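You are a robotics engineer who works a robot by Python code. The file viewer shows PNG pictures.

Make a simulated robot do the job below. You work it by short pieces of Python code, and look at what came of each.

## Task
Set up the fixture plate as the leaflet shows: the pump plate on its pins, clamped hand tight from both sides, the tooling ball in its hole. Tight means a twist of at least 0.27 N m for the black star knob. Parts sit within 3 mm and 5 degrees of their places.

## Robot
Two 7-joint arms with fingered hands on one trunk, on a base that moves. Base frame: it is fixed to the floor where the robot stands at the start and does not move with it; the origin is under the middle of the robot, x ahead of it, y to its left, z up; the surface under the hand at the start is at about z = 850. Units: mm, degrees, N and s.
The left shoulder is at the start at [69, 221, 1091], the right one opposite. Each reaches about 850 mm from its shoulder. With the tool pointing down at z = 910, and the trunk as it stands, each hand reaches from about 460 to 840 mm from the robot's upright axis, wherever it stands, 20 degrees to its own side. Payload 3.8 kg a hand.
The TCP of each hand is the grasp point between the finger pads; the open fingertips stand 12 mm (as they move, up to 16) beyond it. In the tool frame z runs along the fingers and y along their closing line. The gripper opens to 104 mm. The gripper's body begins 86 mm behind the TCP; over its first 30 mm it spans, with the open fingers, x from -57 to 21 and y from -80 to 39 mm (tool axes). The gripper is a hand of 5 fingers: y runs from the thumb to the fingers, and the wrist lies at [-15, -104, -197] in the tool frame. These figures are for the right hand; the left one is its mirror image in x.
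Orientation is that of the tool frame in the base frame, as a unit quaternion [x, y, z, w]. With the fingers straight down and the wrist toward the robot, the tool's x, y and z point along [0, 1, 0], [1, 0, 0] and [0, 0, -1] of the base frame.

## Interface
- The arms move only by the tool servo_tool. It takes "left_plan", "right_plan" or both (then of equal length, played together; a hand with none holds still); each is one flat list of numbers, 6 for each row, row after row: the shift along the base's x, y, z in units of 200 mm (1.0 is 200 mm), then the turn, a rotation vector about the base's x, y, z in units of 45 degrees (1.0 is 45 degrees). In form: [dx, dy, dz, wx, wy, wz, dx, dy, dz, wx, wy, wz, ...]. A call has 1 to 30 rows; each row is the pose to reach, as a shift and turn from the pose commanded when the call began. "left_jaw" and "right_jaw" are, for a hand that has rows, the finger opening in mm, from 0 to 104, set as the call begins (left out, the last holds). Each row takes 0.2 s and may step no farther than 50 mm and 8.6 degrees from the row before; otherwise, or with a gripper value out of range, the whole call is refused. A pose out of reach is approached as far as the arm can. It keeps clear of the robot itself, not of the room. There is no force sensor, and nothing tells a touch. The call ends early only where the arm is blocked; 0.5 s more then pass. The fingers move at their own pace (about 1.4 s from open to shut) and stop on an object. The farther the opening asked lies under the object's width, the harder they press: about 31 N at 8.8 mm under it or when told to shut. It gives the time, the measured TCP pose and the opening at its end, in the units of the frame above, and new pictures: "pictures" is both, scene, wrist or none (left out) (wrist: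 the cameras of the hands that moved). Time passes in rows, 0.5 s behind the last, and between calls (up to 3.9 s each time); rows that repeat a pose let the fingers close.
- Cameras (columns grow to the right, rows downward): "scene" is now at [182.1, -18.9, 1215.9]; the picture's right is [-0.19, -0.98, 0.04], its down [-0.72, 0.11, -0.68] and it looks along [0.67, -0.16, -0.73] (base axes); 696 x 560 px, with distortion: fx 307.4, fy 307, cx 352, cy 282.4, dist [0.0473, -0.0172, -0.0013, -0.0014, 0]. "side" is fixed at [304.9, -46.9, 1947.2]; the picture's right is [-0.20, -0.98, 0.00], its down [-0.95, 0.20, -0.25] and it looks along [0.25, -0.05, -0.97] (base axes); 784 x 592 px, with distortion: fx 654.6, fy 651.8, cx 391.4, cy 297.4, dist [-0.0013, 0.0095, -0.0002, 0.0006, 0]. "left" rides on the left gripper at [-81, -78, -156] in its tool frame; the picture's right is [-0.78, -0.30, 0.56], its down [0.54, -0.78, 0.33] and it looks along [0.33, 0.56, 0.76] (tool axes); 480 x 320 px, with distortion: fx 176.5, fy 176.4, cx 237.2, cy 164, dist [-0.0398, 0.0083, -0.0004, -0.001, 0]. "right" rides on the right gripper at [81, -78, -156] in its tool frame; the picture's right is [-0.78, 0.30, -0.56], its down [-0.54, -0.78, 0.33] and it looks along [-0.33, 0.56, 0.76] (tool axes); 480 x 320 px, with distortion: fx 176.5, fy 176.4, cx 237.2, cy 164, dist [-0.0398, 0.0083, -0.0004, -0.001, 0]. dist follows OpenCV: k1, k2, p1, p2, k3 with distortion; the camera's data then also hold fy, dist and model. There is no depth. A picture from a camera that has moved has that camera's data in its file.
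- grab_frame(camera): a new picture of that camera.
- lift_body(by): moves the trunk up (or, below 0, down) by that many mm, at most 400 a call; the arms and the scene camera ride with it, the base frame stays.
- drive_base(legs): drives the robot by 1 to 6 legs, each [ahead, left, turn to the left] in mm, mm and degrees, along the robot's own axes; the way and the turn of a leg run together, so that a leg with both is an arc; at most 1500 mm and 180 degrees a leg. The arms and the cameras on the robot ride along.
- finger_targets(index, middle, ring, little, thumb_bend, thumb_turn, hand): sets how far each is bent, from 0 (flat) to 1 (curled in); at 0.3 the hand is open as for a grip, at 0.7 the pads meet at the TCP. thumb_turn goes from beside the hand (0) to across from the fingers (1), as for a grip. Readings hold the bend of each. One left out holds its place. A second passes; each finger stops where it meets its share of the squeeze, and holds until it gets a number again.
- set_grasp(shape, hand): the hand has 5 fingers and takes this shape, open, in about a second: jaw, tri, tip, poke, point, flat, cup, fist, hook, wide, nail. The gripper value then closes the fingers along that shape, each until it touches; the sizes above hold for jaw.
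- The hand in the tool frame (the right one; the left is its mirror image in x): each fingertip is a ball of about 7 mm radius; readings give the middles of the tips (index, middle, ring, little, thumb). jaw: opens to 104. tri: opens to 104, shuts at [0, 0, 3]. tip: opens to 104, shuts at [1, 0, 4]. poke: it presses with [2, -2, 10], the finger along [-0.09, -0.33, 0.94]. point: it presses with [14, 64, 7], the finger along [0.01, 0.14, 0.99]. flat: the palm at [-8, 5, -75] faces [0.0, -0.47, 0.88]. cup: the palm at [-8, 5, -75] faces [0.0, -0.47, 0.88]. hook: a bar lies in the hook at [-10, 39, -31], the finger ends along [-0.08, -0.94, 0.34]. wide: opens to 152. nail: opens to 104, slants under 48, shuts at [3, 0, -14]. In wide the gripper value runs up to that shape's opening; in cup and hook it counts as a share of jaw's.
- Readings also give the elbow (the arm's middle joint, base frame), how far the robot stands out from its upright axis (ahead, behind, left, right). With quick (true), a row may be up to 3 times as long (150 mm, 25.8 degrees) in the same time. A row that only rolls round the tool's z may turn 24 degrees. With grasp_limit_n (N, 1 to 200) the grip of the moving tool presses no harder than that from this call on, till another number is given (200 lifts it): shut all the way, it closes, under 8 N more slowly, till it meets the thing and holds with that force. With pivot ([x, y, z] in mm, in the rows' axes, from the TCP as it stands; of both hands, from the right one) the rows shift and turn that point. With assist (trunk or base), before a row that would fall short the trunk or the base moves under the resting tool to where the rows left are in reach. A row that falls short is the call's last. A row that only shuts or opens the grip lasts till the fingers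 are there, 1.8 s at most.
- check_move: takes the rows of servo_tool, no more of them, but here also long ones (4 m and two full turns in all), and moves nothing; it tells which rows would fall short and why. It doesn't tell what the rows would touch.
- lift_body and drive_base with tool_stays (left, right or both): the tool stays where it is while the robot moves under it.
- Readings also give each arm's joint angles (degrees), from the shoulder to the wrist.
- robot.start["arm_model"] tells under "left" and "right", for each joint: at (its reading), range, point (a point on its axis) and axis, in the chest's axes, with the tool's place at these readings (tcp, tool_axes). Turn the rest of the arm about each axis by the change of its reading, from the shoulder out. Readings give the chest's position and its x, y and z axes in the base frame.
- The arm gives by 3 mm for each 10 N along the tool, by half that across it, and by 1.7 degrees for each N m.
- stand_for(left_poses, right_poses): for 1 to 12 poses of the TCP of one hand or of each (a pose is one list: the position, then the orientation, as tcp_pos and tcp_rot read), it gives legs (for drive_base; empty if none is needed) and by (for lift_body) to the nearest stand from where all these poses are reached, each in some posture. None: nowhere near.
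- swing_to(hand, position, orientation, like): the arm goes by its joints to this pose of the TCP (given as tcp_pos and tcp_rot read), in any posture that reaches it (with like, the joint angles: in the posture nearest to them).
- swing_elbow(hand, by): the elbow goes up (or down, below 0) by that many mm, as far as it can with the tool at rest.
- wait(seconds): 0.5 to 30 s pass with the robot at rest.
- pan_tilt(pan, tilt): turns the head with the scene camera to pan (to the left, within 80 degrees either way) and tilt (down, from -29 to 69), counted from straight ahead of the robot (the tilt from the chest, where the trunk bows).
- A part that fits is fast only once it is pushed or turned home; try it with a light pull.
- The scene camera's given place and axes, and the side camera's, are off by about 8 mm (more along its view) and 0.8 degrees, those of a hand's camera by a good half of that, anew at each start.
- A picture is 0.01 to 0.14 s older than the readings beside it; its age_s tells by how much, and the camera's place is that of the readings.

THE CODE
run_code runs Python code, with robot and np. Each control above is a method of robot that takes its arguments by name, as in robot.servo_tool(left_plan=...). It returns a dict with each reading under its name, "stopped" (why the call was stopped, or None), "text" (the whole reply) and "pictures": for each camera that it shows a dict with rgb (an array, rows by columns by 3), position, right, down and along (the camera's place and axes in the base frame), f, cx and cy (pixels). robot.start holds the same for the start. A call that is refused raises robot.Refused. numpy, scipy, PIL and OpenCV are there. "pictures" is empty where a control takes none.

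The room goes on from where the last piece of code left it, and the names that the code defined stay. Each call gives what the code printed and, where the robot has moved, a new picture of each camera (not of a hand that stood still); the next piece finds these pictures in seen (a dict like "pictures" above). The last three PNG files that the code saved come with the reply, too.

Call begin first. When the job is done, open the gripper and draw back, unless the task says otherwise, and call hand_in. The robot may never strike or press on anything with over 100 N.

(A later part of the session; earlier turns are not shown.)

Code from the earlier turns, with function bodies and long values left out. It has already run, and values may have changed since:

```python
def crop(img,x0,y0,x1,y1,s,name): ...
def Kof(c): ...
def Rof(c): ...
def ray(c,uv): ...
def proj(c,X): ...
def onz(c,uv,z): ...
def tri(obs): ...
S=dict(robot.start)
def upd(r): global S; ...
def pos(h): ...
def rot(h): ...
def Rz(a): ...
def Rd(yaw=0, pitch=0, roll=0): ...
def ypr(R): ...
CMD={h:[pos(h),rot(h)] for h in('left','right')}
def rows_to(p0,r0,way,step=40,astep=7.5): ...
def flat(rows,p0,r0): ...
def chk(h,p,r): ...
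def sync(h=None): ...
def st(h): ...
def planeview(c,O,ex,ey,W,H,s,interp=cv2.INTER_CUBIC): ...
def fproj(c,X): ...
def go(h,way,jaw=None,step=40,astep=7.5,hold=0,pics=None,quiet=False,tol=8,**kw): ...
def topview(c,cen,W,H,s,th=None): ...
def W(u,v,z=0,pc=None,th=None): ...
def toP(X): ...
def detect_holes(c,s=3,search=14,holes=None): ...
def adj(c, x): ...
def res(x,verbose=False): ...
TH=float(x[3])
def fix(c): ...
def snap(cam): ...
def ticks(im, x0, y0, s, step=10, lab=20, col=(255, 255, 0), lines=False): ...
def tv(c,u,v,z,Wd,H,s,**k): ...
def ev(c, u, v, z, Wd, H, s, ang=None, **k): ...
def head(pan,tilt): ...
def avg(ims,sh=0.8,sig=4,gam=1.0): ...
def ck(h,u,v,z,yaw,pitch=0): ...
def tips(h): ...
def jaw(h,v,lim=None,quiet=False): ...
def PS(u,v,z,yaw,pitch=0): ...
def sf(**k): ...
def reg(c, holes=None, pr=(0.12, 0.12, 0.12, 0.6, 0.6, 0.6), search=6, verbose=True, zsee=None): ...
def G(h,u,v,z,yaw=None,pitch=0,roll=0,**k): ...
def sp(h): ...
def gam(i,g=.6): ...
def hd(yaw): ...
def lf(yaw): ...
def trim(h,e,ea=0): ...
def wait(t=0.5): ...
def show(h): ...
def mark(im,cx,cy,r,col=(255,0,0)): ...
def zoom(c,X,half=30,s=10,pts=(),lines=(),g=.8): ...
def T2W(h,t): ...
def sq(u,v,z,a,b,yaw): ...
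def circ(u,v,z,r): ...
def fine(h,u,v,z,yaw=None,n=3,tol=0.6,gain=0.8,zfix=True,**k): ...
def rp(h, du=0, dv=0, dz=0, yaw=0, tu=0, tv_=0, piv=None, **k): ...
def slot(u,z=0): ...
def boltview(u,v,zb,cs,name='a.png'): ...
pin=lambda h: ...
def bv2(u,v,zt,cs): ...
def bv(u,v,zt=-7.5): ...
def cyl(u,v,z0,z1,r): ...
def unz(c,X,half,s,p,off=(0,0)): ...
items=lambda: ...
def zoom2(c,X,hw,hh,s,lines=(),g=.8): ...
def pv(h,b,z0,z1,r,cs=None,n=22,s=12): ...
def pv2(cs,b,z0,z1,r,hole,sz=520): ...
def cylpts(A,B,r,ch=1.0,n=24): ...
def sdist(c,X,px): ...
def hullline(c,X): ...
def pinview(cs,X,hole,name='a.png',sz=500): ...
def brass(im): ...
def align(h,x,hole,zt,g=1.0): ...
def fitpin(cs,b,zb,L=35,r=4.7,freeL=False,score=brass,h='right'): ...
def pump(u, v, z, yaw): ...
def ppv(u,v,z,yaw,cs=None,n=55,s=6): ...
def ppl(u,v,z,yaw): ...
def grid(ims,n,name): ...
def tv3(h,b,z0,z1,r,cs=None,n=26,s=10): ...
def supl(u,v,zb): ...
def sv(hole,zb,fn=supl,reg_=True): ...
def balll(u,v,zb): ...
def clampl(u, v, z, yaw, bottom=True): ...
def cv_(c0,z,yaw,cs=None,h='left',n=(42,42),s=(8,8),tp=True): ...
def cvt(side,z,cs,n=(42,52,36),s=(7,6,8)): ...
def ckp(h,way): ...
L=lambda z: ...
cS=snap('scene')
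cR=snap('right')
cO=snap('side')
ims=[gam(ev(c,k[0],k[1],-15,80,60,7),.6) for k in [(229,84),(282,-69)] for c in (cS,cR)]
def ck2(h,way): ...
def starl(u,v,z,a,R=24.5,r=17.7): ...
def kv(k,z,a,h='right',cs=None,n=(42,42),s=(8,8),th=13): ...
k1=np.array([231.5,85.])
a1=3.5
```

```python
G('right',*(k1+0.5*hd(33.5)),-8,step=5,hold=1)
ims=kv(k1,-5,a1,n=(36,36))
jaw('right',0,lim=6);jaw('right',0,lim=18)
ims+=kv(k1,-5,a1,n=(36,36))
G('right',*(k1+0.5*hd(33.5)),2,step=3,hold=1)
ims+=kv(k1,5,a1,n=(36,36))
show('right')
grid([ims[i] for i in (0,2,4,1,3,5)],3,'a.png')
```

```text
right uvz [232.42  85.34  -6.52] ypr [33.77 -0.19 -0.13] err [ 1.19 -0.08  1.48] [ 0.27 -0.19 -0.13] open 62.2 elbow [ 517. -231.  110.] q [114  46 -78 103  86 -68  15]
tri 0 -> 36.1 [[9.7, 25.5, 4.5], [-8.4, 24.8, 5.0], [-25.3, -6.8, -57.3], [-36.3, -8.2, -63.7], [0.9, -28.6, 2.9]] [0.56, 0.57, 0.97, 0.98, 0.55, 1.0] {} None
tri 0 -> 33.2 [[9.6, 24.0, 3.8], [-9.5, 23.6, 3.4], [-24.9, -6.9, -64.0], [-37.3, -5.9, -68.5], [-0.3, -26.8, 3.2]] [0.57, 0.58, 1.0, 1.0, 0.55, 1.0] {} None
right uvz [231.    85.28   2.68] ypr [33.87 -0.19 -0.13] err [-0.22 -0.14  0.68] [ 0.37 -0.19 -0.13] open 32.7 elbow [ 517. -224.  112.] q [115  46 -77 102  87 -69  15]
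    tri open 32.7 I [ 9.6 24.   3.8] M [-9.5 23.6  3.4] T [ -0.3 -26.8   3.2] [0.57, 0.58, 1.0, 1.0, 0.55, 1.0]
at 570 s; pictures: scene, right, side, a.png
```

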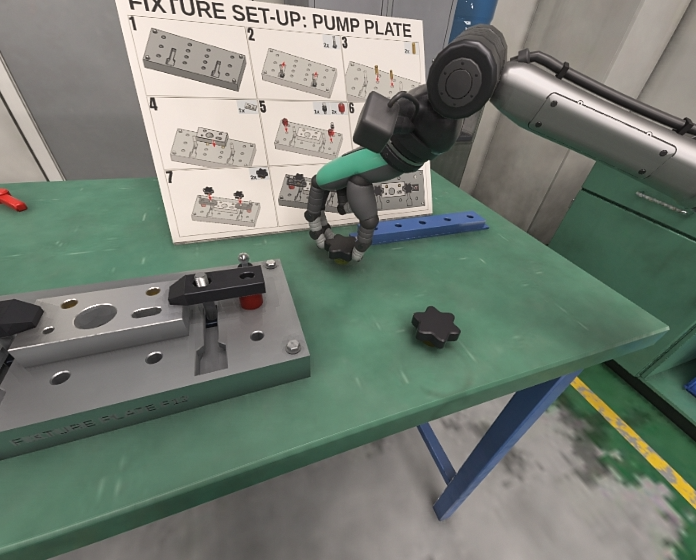

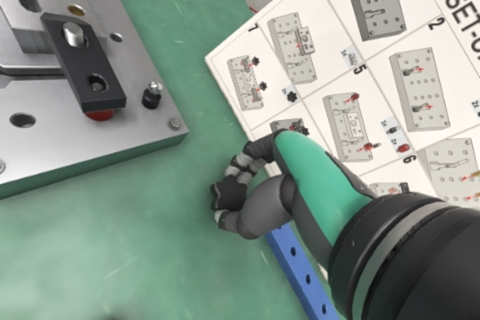

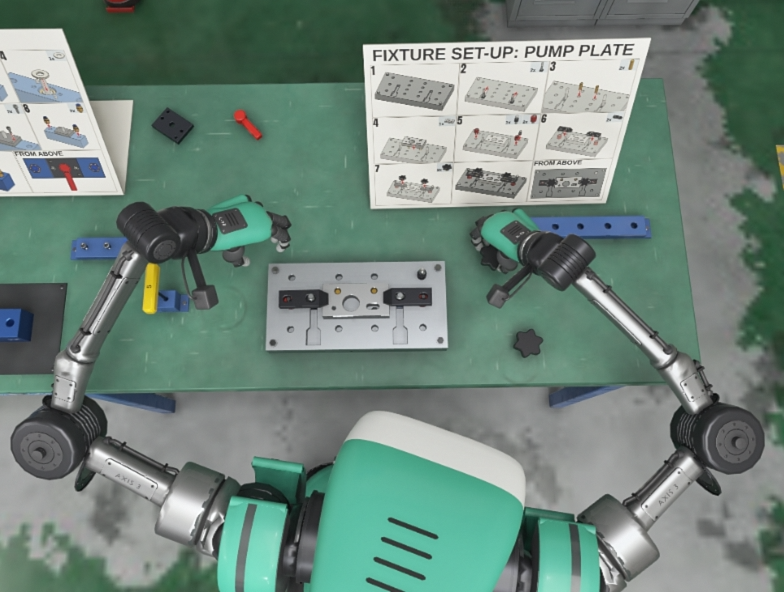

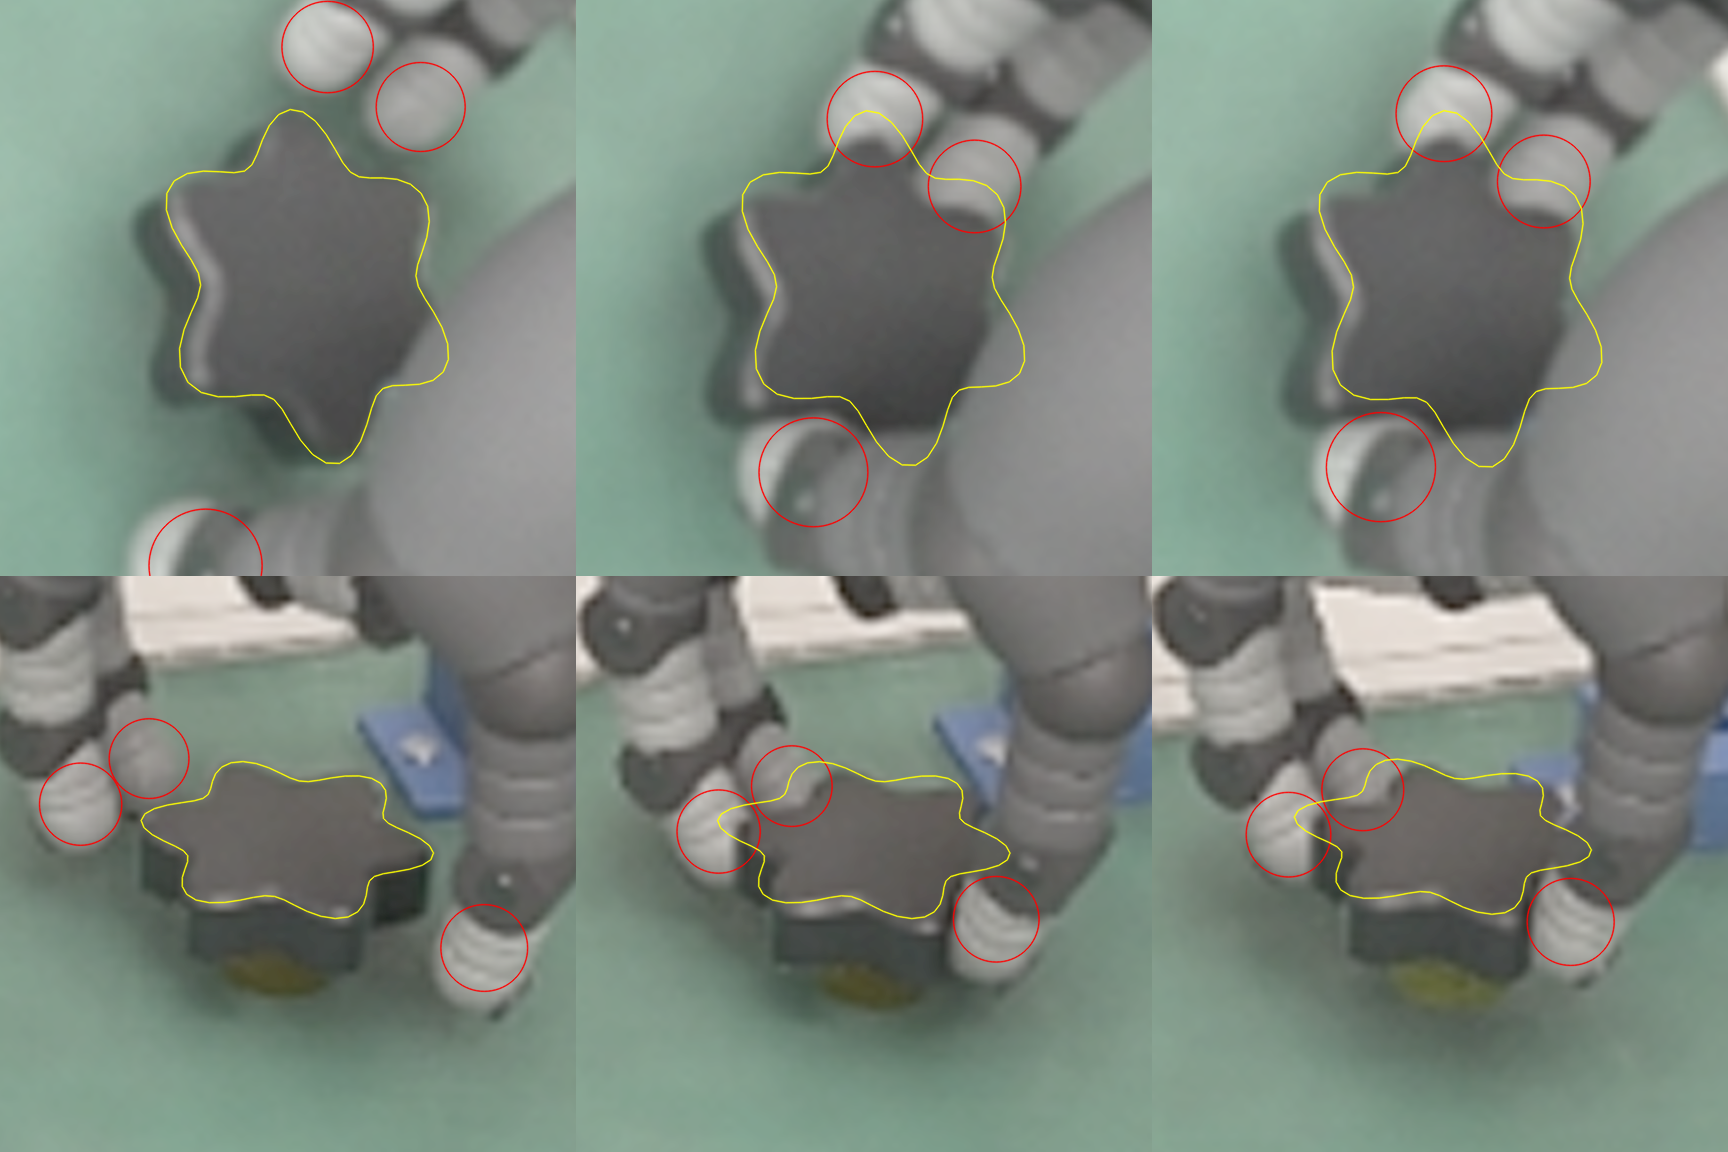

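```python
bR=np.array([72.2,4.7]);bL=np.array([-72.3,4.3])
def kat(b,yaw,off):  # TCP place such that the knob (tool offset x left, y ahead) is over b
    return b-off[0]*lf(yaw)-off[1]*hd(yaw)
off=np.array([0,-2.7])
G('right',*(k1+0.5*hd(33.5)),95,step=20)
G('right',*kat(bR,0,off),95,yaw=0,step=25)
head(12,18)
G('right',*kat(bR,0,off),82,step=6,hold=1)
cA=snap('scene');cAw=snap('right')
G('right',*kat(bR,45,off),82,yaw=45)
G('right',*kat(bR,90,off),82,yaw=90,hold=1)
cB=snap('scene');cBw=snap('right')
def kl(b,zb,a): return [starl(*b,zb+27,a),circ(*b,zb,9.5),circ(*b,44,4.8),circ(*b,34,4.8)]
ims=[zoom(c,W(*bR,62),48,7,[],kl(bR,57.3,a),g=.55) for c,a in((cA,-30),(cB,60))]+[zoom(c,W(*bR,72),42,8,[],kl(bR,57.3,a),g=.55) for c,a in((cAw,-30),(cBw,60))]
grid(ims,2,'a.png')
```

```text
right uvz [230.15  84.41  95.48] ypr [33.77 -0.19 -0.13] err [-1.08 -1.01  0.48] [ 0.27 -0.19 -0.13] open 32.7 elbow [ 496. -215.  154.] q [124  41 -73  94  94 -78  12]
right uvz [72.5   7.05 95.78] ypr [0.22 0.16 0.01] err [ 0.3  -0.35  0.78] [0.22 0.16 0.01] open 32.1 elbow [ 399. -176.  220.] q [137  19 -81 104  82 -92  76]
right uvz [71.25  6.11 82.48] ypr [0.31 0.15 0.18] err [-0.95 -1.29  0.48] [0.31 0.15 0.18] open 32.1 elbow [ 400. -174.  215.] q [136  19 -81 106  81 -92  77]
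right uvz [69.73  6.64 81.88] ypr [45.07  0.26  0.01] err [-0.57  0.03 -0.12] [0.07 0.26 0.01] open 31.6 elbow [ 440. -175.  167.] q [127  27 -74 104  93 -75  27]
right uvz [69.3   4.01 82.58] ypr [89.83  0.14 -0.22] err [-0.2  -0.69  0.58] [-0.17  0.14 -0.22] open 31.6 elbow [ 415. -153.  129.] q [117  20 -66  88 112 -83 -26]
at 579 s; pictures: scene, right, side, a.png
```

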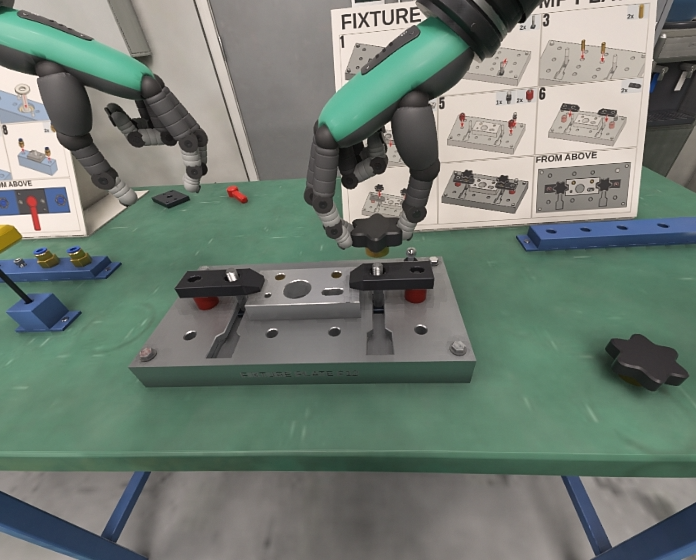

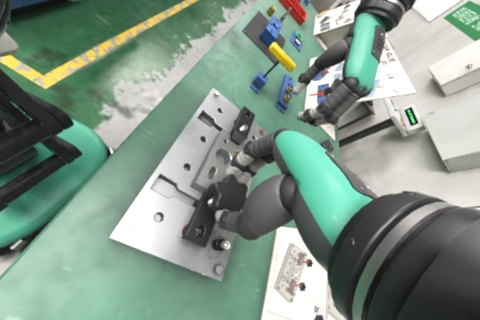

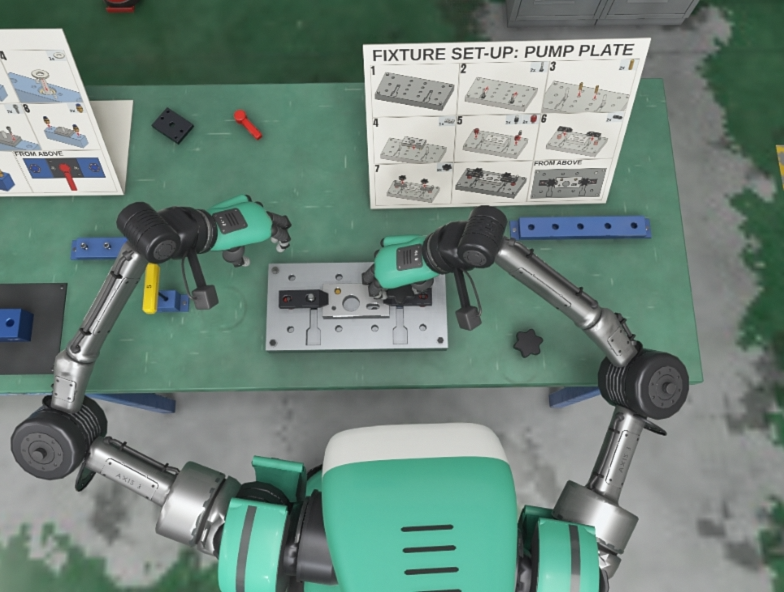

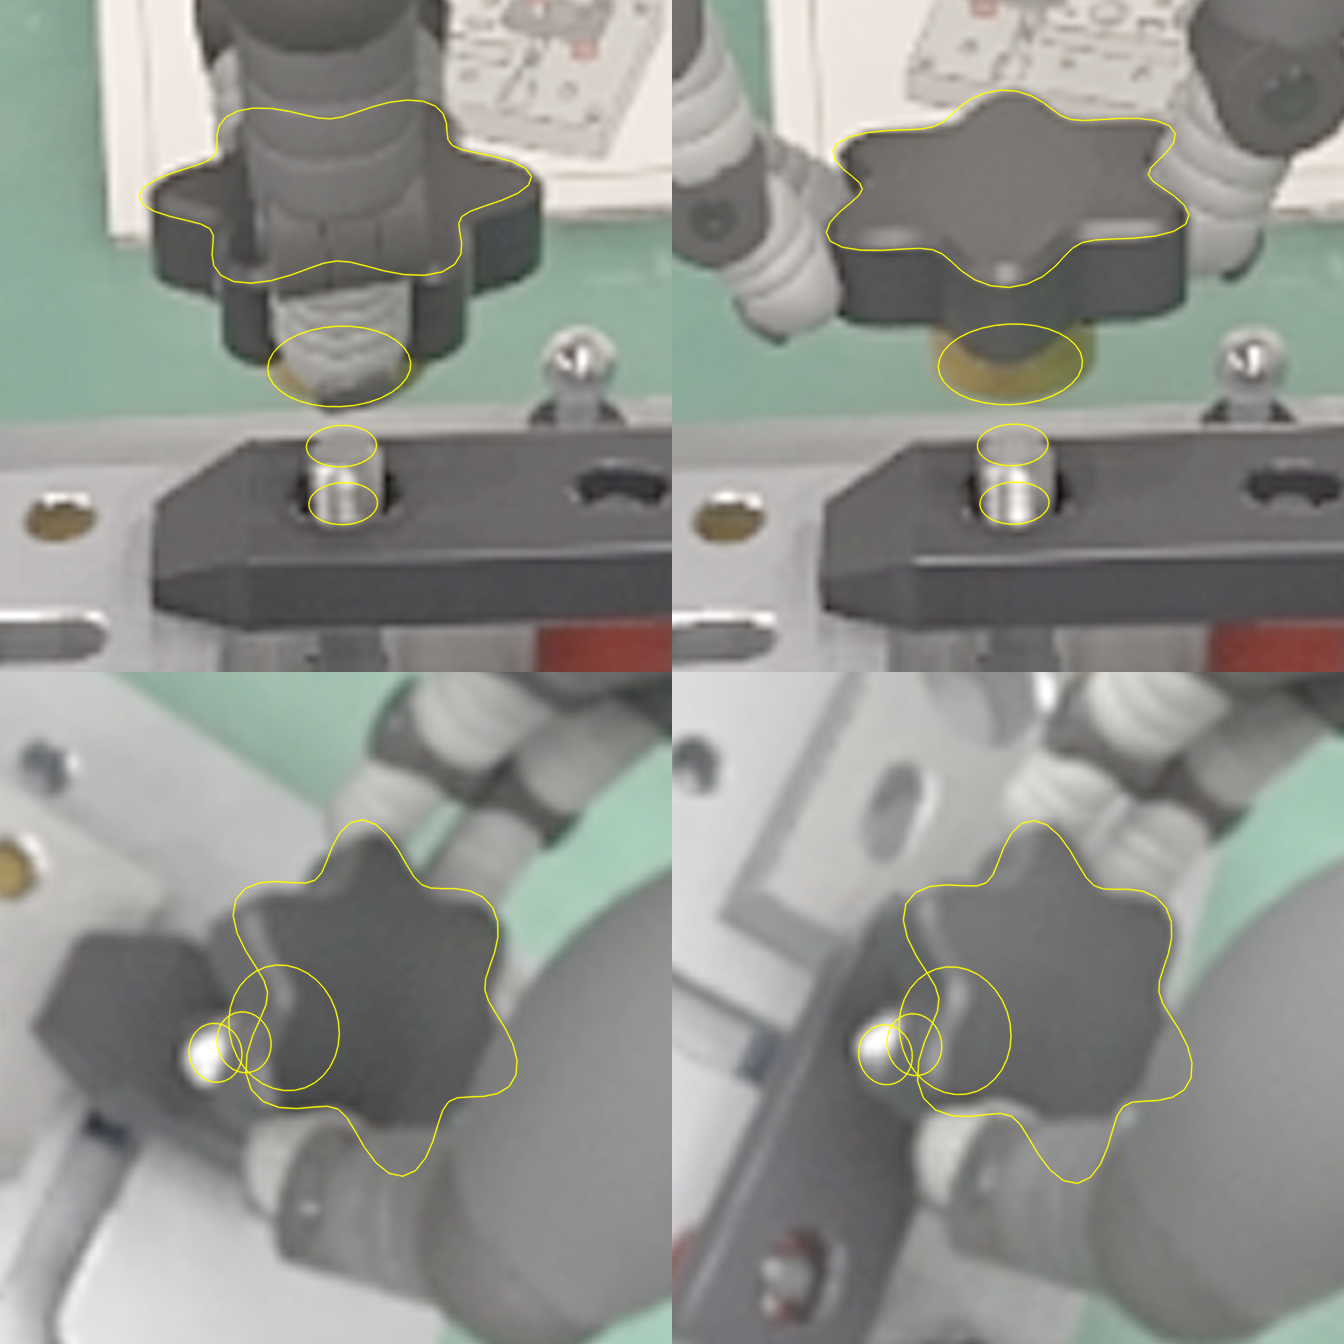

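```python
off=np.array([-0.6,-2.7])
G('right',*kat(bR,110,off),78,yaw=110,step=4)
ims=[]
for z in (70.5,68,66):
    G('right',*kat(bR,110,off),z,step=1.5,hold=1); show('right')
    c=snap('scene')
    ims.append(zoom(c,W(*bR,56),44,7,[(T2W('right',tips('right')[i]),7) for i in(0,1,4)],kl(bR,z-24.7,80)[:2],g=.55))
grid(ims,3,'a.png')
```

```text
right uvz [69.18  3.58 78.28] ypr [110.25   0.09  -0.24] err [-0.69  0.37  0.28] [ 0.25  0.09 -0.24] open 31.6 elbow [ 387. -141.  126.] q [116  14 -64  78 118 -93 -47]
right uvz [70.6   2.53 70.68] ypr [110.13   0.1   -0.24] err [ 0.73 -0.69  0.18] [ 0.13  0.1  -0.24] open 31.6 elbow [ 388. -140.  124.] q [115  15 -64  79 118 -93 -47]
    tri open 31.6 I [ 8.1 23.9  4.1] M [-9.7 22.5  5.3] T [ -0.3 -26.8   3.2] [0.57, 0.58, 1.0, 1.0, 0.55, 1.0]
right uvz [69.69  1.95 67.28] ypr [110.13   0.1   -0.12] err [-0.18 -1.26 -0.72] [ 0.13  0.1  -0.12] open 31.6 elbow [ 390. -138.  121.] q [115  15 -64  79 118 -92 -47]
    tri open 31.6 I [ 8.1 23.9  4.1] M [-9.1 22.3  5.6] T [  0.8 -27.    3.2] [0.57, 0.58, 1.0, 1.0, 0.55, 1.0]
right uvz [68.61  3.37 66.18] ypr [110.13   0.1   -0.24] err [-1.26  0.16  0.18] [ 0.13  0.1  -0.24] open 31.5 elbow [ 391. -137.  119.] q [114  15 -64  79 118 -92 -47]
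    tri open 31.5 I [ 8.1 23.9  4.1] M [-9.1 22.3  5.6] T [  0.8 -27.    3.2] [0.57, 0.58, 1.0, 1.0, 0.55, 1.0]
at 583 s; pictures: scene, right, side, a.png
```

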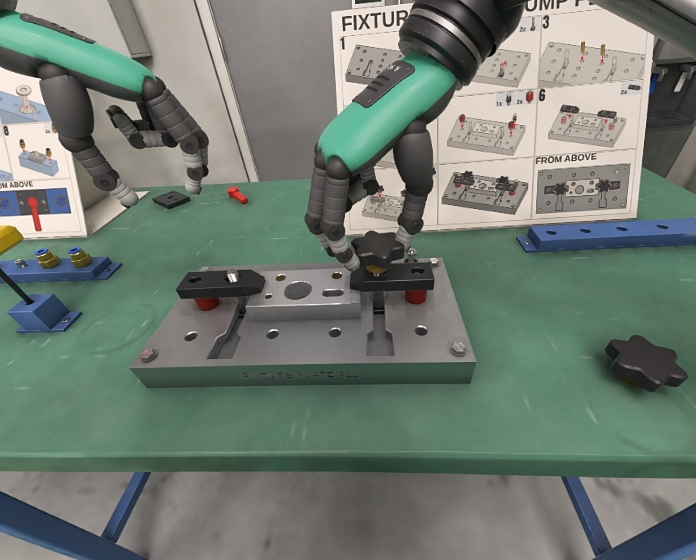

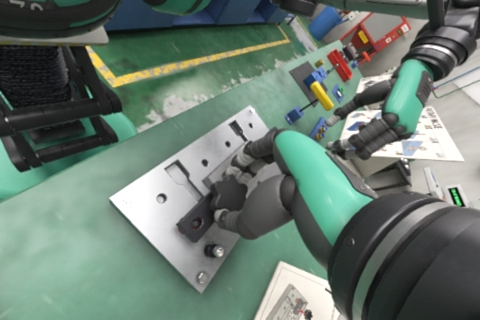

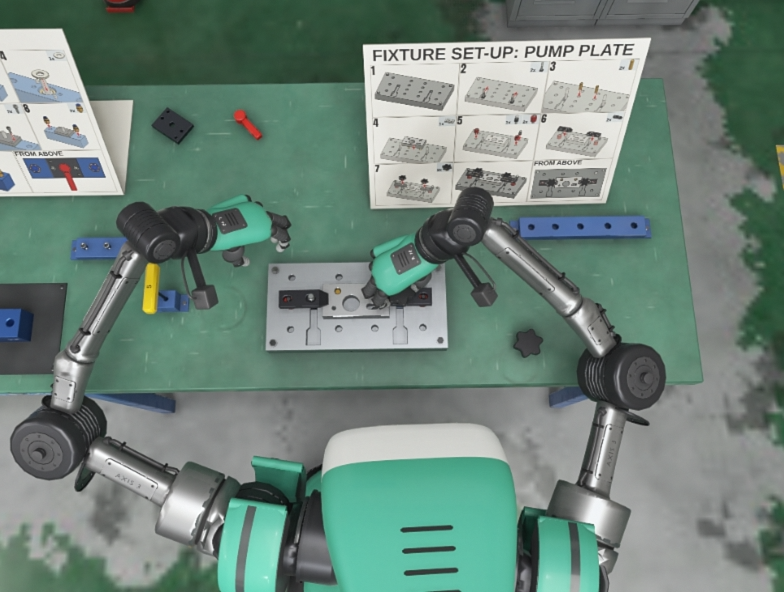

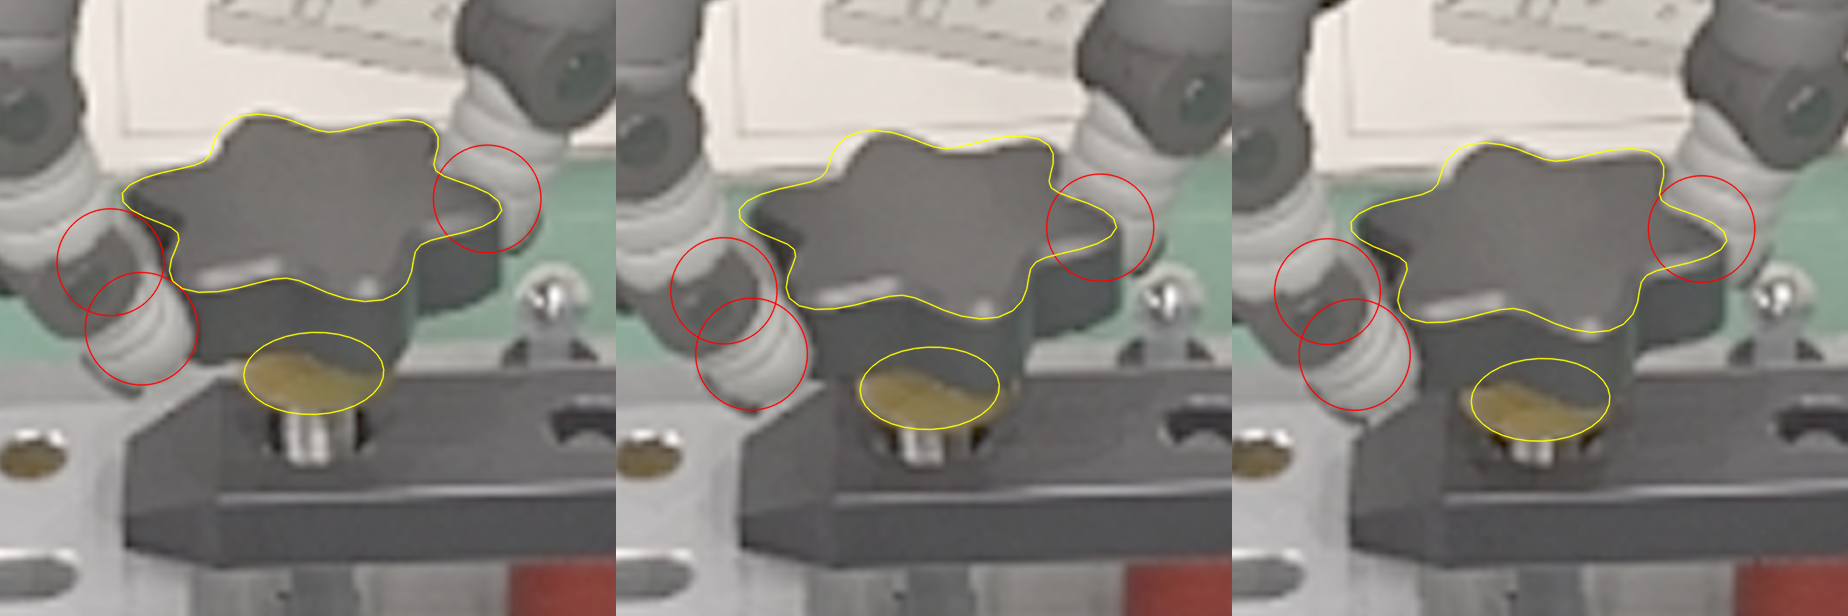

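```python
ims=[]
for z in (64.5,63,61.5):
    G('right',*kat(bR,110,off),z,step=1.5,hold=1); show('right')
    c=snap('scene')
    ims.append(zoom(c,W(*bR,52),44,7,[(T2W('right',tips('right')[i]),7) for i in(0,1,4)],kl(bR,z-24.7,80)[:2],g=.55))
    if pos('right')[2]-CMD['right'][0][2]>2.2: break
grid(ims,3,'a.png')
```

```text
right uvz [69.31  2.9  64.98] ypr [110.13   0.2   -0.36] err [-0.56 -0.32  0.48] [ 0.13  0.2  -0.36] open 31.1 elbow [ 389. -142.  118.] q [114  15 -64  80 118 -92 -47]
    tri open 31.1 I [ 9.5 24.1  3.7] M [-9.1 22.3  5.6] T [  0.8 -27.    3.2] [0.57, 0.58, 1.0, 1.0, 0.55, 1.0]
right uvz [69.52  2.83 64.68] ypr [110.13   0.2   -0.36] err [-0.35 -0.38  1.68] [ 0.13  0.2  -0.36] open 31.1 elbow [ 389. -142.  118.] q [114  15 -64  80 118 -92 -47]
    tri open 31.1 I [ 9.5 24.1  3.7] M [-9.1 22.3  5.6] T [  0.3 -26.9   3.3] [0.57, 0.58, 1.0, 1.0, 0.55, 1.0]
right uvz [69.26  2.58 64.48] ypr [110.01   0.09  -0.35] err [-0.6  -0.63  2.98] [ 0.01  0.09 -0.35] open 31.1 elbow [ 387. -140.  117.] q [114  15 -64  80 117 -92 -47]
    tri open 31.1 I [ 9.5 24.1  3.7] M [-9.1 22.3  5.6] T [  0.3 -26.9   3.3] [0.57, 0.58, 1.0, 1.0, 0.55, 1.0]
at 584 s; pictures: scene, side, a.png
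```

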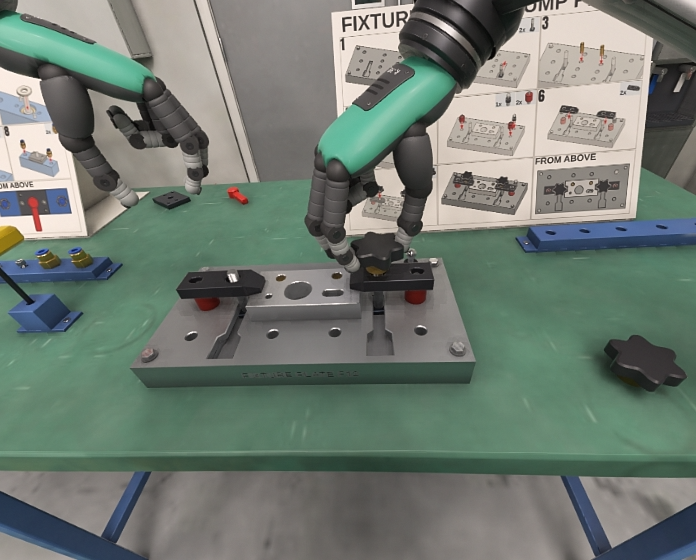

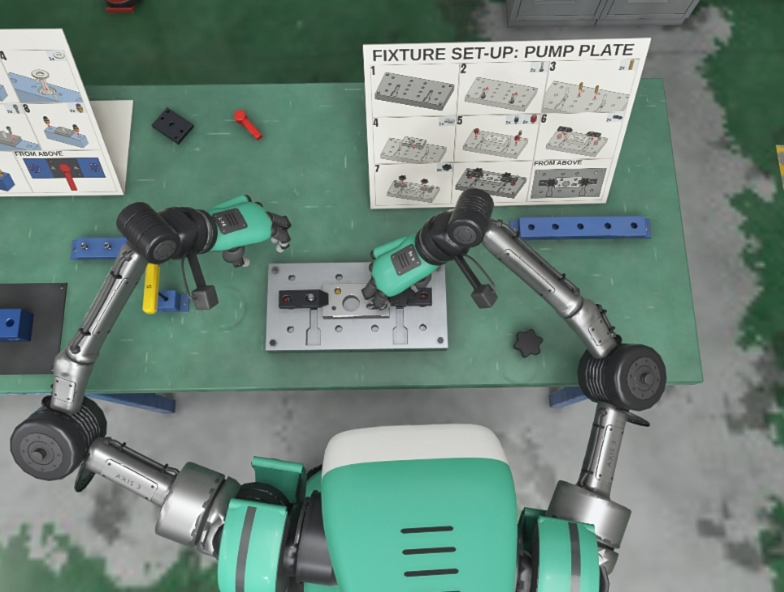

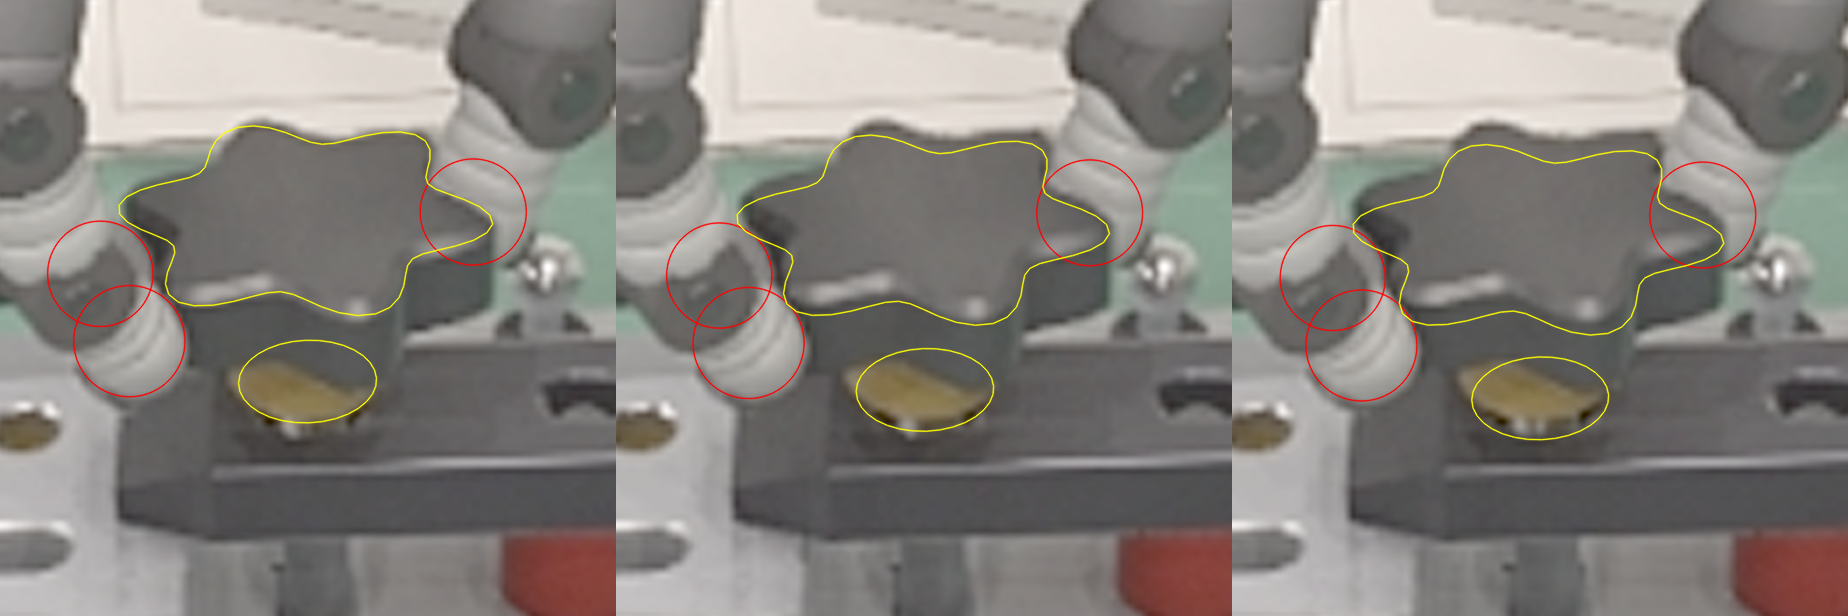

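```python
def yawof(h):
    y=rot(h).apply([0,1,0]);return np.degrees(np.arctan2(y[1],y[0]))-TH
def yawc(h):
    y=CMD[h][1].apply([0,1,0]);return np.degrees(np.arctan2(y[1],y[0]))-TH
def turn(h,b,off,y1,z1,da=7.5,hold=0,jaw=None,pr=True):
    y0=yawc(h);z0=toP(CMD[h][0])[2];n=max(1,int(np.ceil(abs(y1-y0)/da-1e-6)))
    way=[(W(*kat(b,y0+(y1-y0)*i/n,off),z0+(z1-z0)*i/n),Rd(TH+y0+(y1-y0)*i/n)) for i in range(1,n+1)]
    go(h,way,astep=8.5,hold=hold,quiet=True,jaw=jaw)
    e=toP(pos(h))-toP(CMD[h][0])
    if pr: print('yaw cmd %.1f lag %.2f  z %.1f err %s open %.1f'%(y1,yawof(h)-y1,toP(pos(h))[2],np.round(e,1),S[h+'_opening']),np.round(np.array(tips(h))[[0,1,4]],1).tolist())
    return yawof(h)-y1
ims=[]
for y in (80,50,20,-10):
    lag=turn('right',bR,off,y,62.7)
    c=snap('scene')
    ims.append(zoom(c,W(*bR,52),44,7,[],kl(bR,40,y-30)[:2],g=.55))
    if lag>1.2: break
grid(ims,2,'a.png')
```

```text
yaw cmd 80.0 lag 0.46  z 64.4 err [ 0.1 -1.1  1.7] open 31.1 [[9.0, 23.0, 4.1], [-8.7, 22.3, 5.3], [-0.9, -27.4, 2.9]]
yaw cmd 50.0 lag 0.45  z 64.7 err [-0.1 -1.2  2. ] open 31.4 [[9.0, 23.0, 4.1], [-7.9, 21.5, 3.6], [-0.2, -26.8, 2.9]]
yaw cmd 20.0 lag 0.27  z 65.9 err [-0.1  1.1  3.2] open 31.4 [[9.0, 23.0, 4.1], [-7.9, 21.5, 3.6], [-0.2, -26.8, 2.9]]
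yaw cmd -10.0 lag -0.01  z 64.6 err [1.9 0.5 1.9] open 31.5 [[9.0, 23.0, 4.1], [-8.1, 21.8, 4.4], [0.5, -27.4, 3.2]]
at 589 s; pictures: scene, right, side, a.png
```

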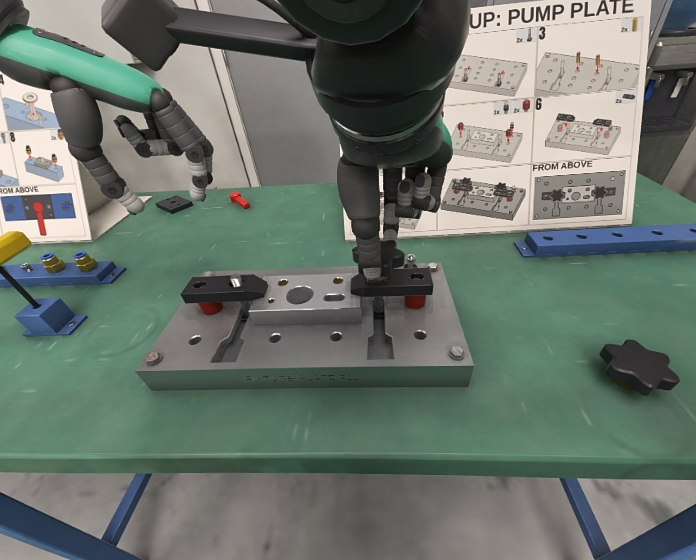

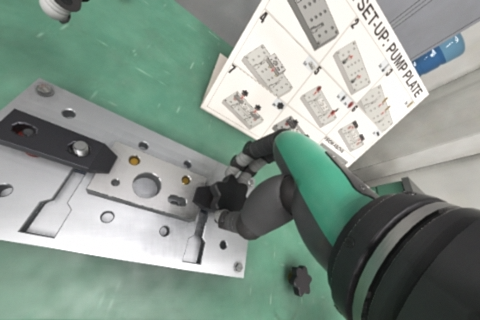

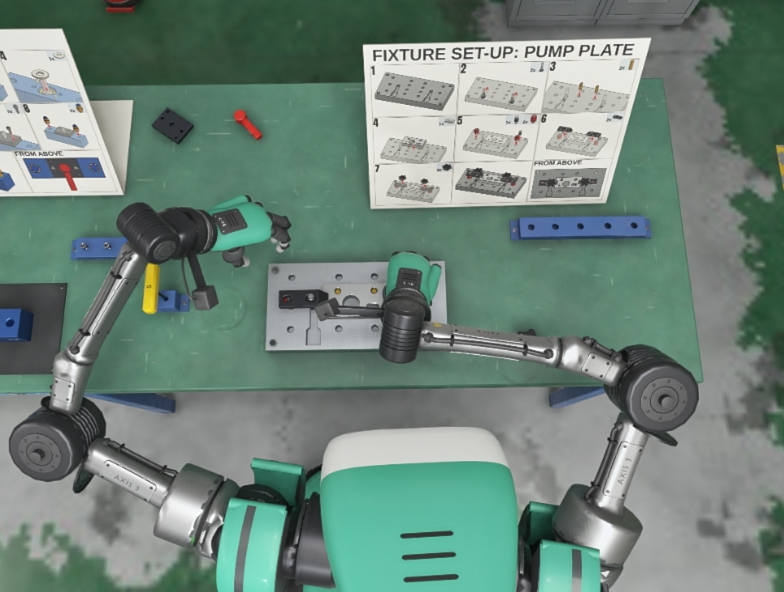

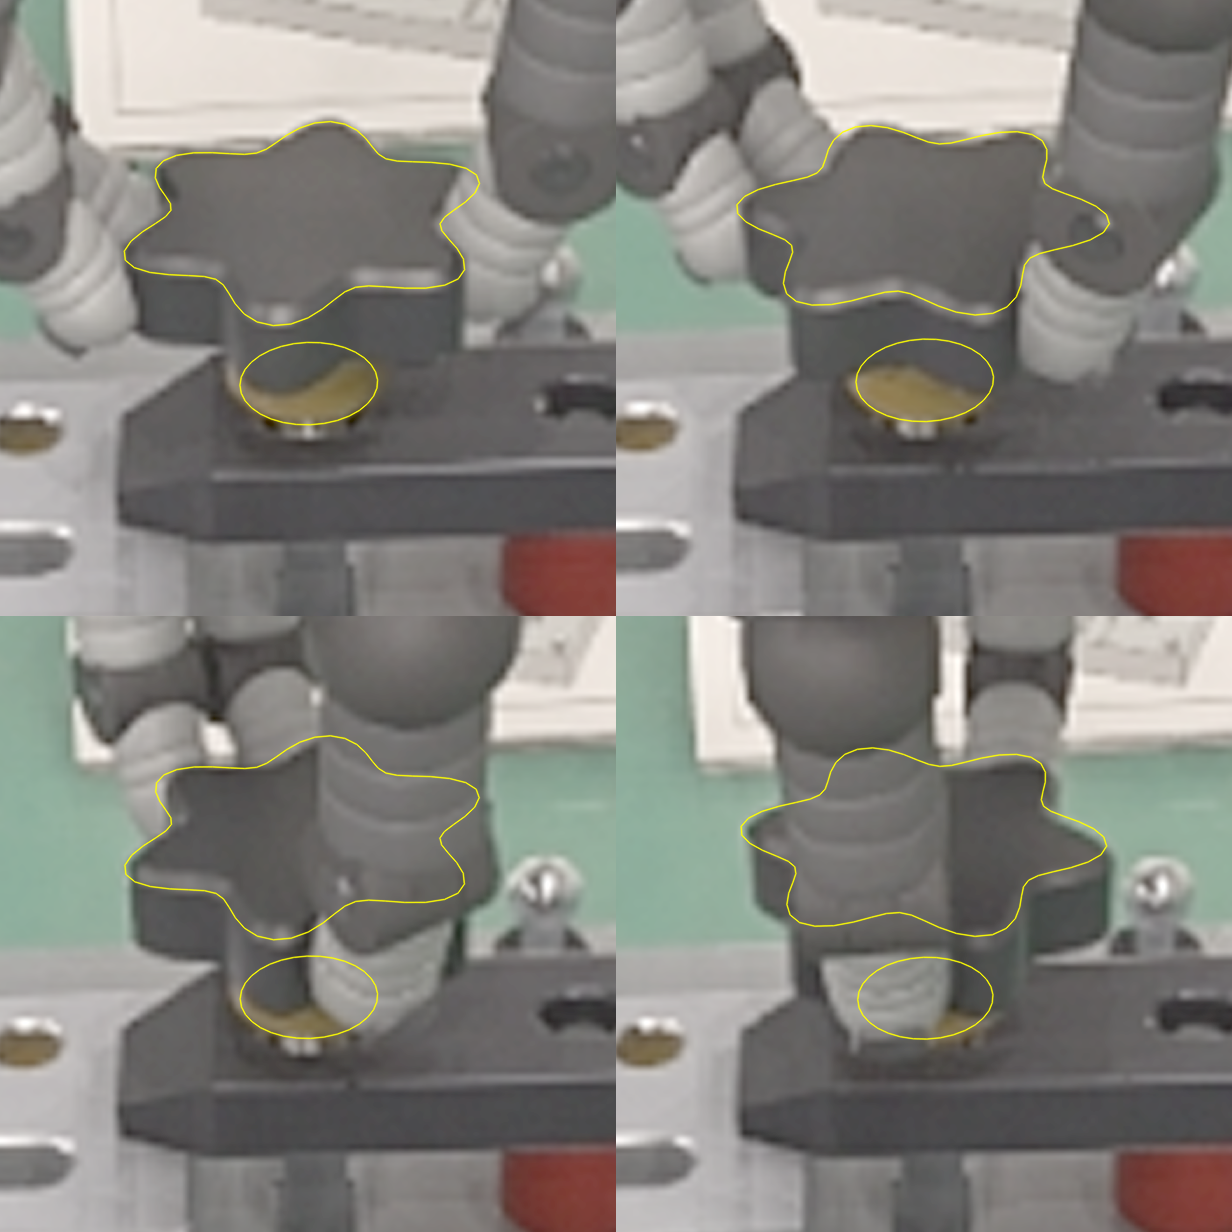

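```python
ims=[]
for z in (64.3,66,67.5,64.3):
    turn('right',bR,off,-10,z,hold=1)
    c=snap('scene')
    ims.append(zoom(c,W(*bR,42),50,6,[],kl(bR,40,-40)[:2],g=.55))
grid(ims,2,'a.png')
```

```text
yaw cmd -10.0 lag -0.01  z 64.9 err [1.9 0.8 0.6] open 31.3 [[9.0, 23.0, 4.1], [-8.1, 21.8, 4.4], [0.5, -27.4, 3.2]]
yaw cmd -10.0 lag 0.25  z 64.9 err [ 0.6 -0.1 -1.1] open 31.3 [[9.3, 24.0, 3.8], [-8.1, 21.8, 4.4], [0.5, -27.4, 3.2]]
yaw cmd -10.0 lag 0.25  z 65.5 err [-0.3  0.3 -2. ] open 31.2 [[9.3, 24.0, 3.8], [-8.1, 21.8, 4.4], [0.5, -27.4, 3.2]]
yaw cmd -10.0 lag 0.25  z 65.2 err [-0.2 -0.1  0.9] open 31.3 [[10.4, 23.6, 4.0], [-8.1, 21.8, 4.4], [0.5, -27.4, 3.2]]
at 592 s; pictures: scene, side, a.png
```

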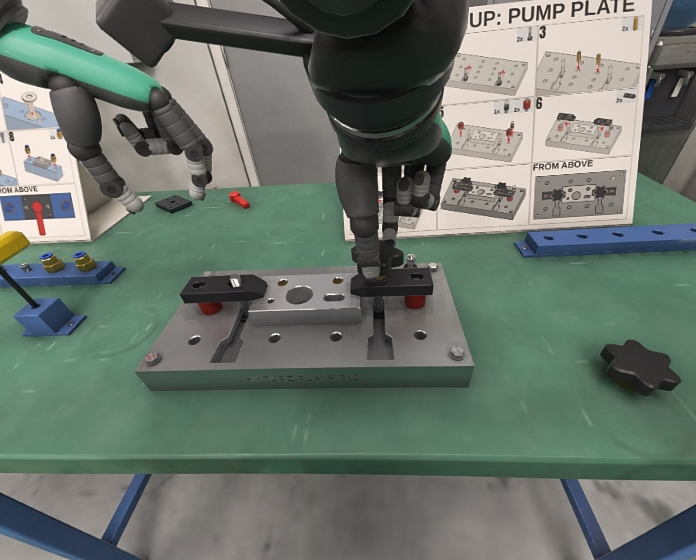

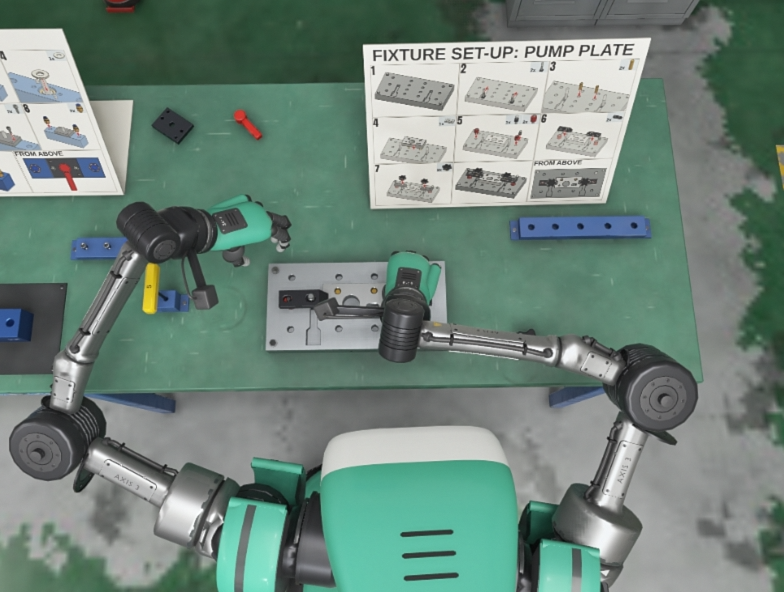

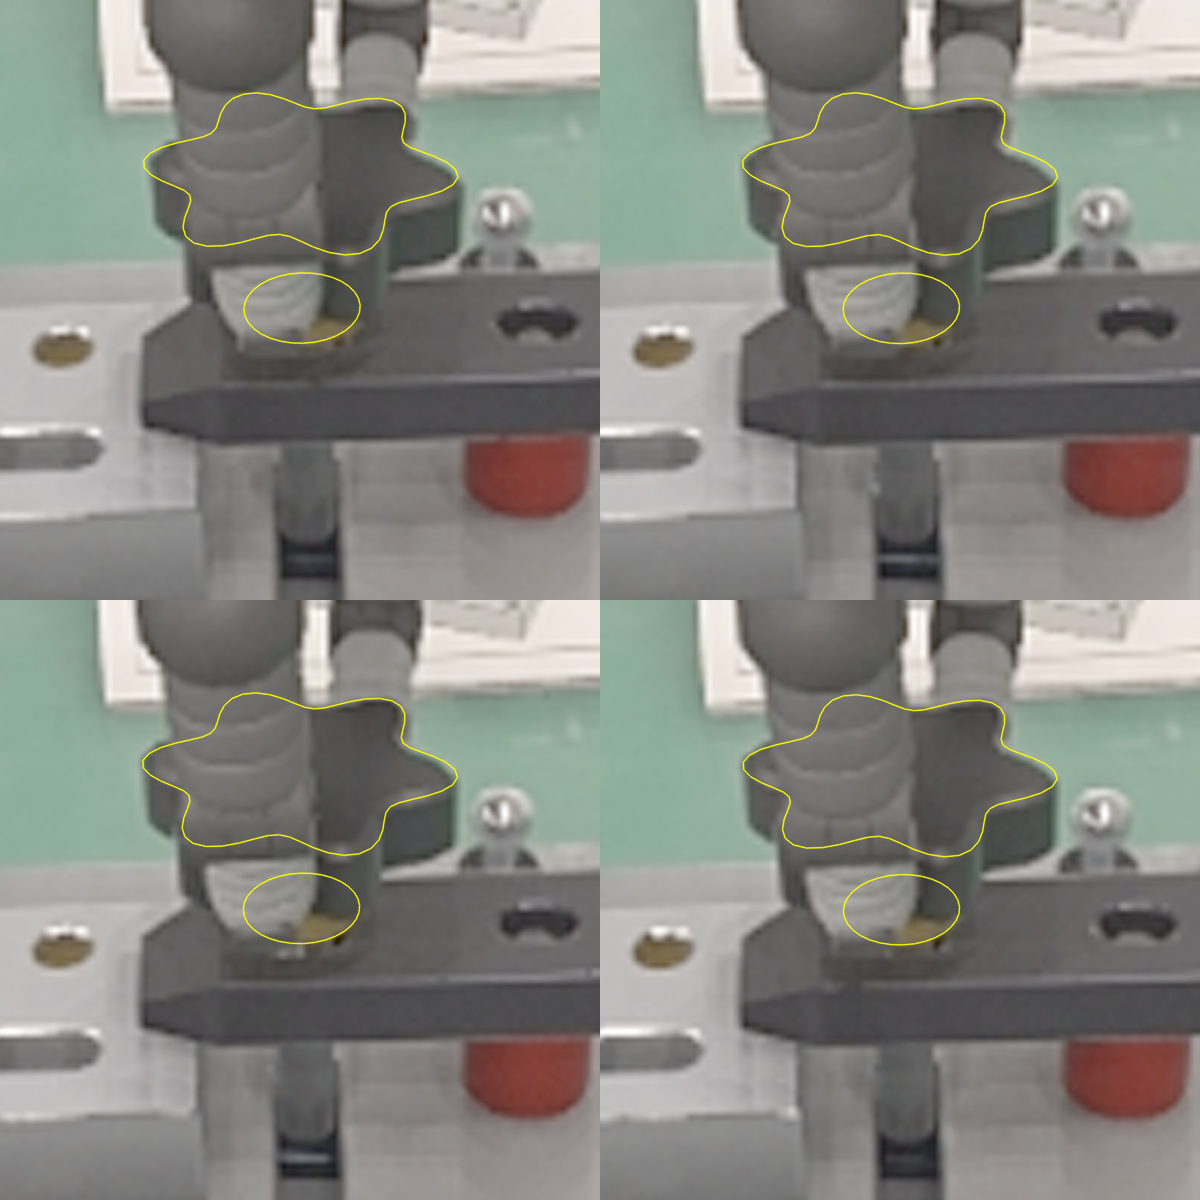

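```python
off=np.array([-0.4,-2.4])
def stroke(h,b,z,ya=110,yb=-10,chunk=30,lim=18,thr=0.95,dz=-0.5,pr=True):
    jaw(h,62,quiet=True)
    turn(h,b,off*0.3,(yawc(h)+ya)/2,z,da=8,pr=False)
    turn(h,b,off,ya,z,da=8,pr=False,hold=1)
    l0=yawof(h)-ya
    c0=snap('scene')
    jaw(h,0,lim=8,quiet=True);jaw(h,0,lim=lim,quiet=True)
    out=[];y=ya
    while y>yb+1e-6:
        y=max(yb,y-chunk)
        lag=turn(h,b,off,y,z+dz*(ya-y)/(ya-yb),pr=False)
        e=toP(pos(h))-toP(CMD[h][0]);out.append((y,round(lag,2),np.round(e,1).tolist()))
        if lag>thr: break
    print('z',z,'l0 %.2f'%l0,'open',S[h+'_opening'],out,np.round(np.array(tips(h))[[0,1,4]],1).tolist())
    return lag>thr,c0
ims=[];z=64.0
for i in range(2):
    t,c0=stroke('right',bR,z)
    ims.append(zoom(c0,W(*bR,48),46,7,[],kl(bR,z-24.7,80)[:2],g=.55))
    z-=0.5
    if t: break
grid(ims,2,'a.png')
```

```text
z 64.0 l0 0.25 open 32.7 [(80, np.float64(0.33), [-1.4, -0.7, 0.2]), (50, np.float64(0.2), [0.6, -0.1, 0.1]), (20, np.float64(0.43), [0.6, 0.8, 1.2]), (-10, np.float64(0.15), [-0.3, 0.8, 0.7])] [[8.0, 23.0, 4.0], [-7.2, 22.9, 3.9], [-0.2, -26.6, 3.1]]
z 63.5 l0 0.37 open 32.6 [(80, np.float64(0.33), [-0.5, -1.1, 0.2]), (50, np.float64(0.04), [-0.8, 0.9, 0.0]), (20, np.float64(0.18), [-1.2, 0.9, 0.3]), (-10, np.float64(0.25), [0.9, 1.1, -0.1])] [[9.3, 22.2, 4.2], [-9.6, 22.2, 3.8], [0.1, -28.2, 2.8]]
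at 619 s; pictures: scene, side, a.png
```

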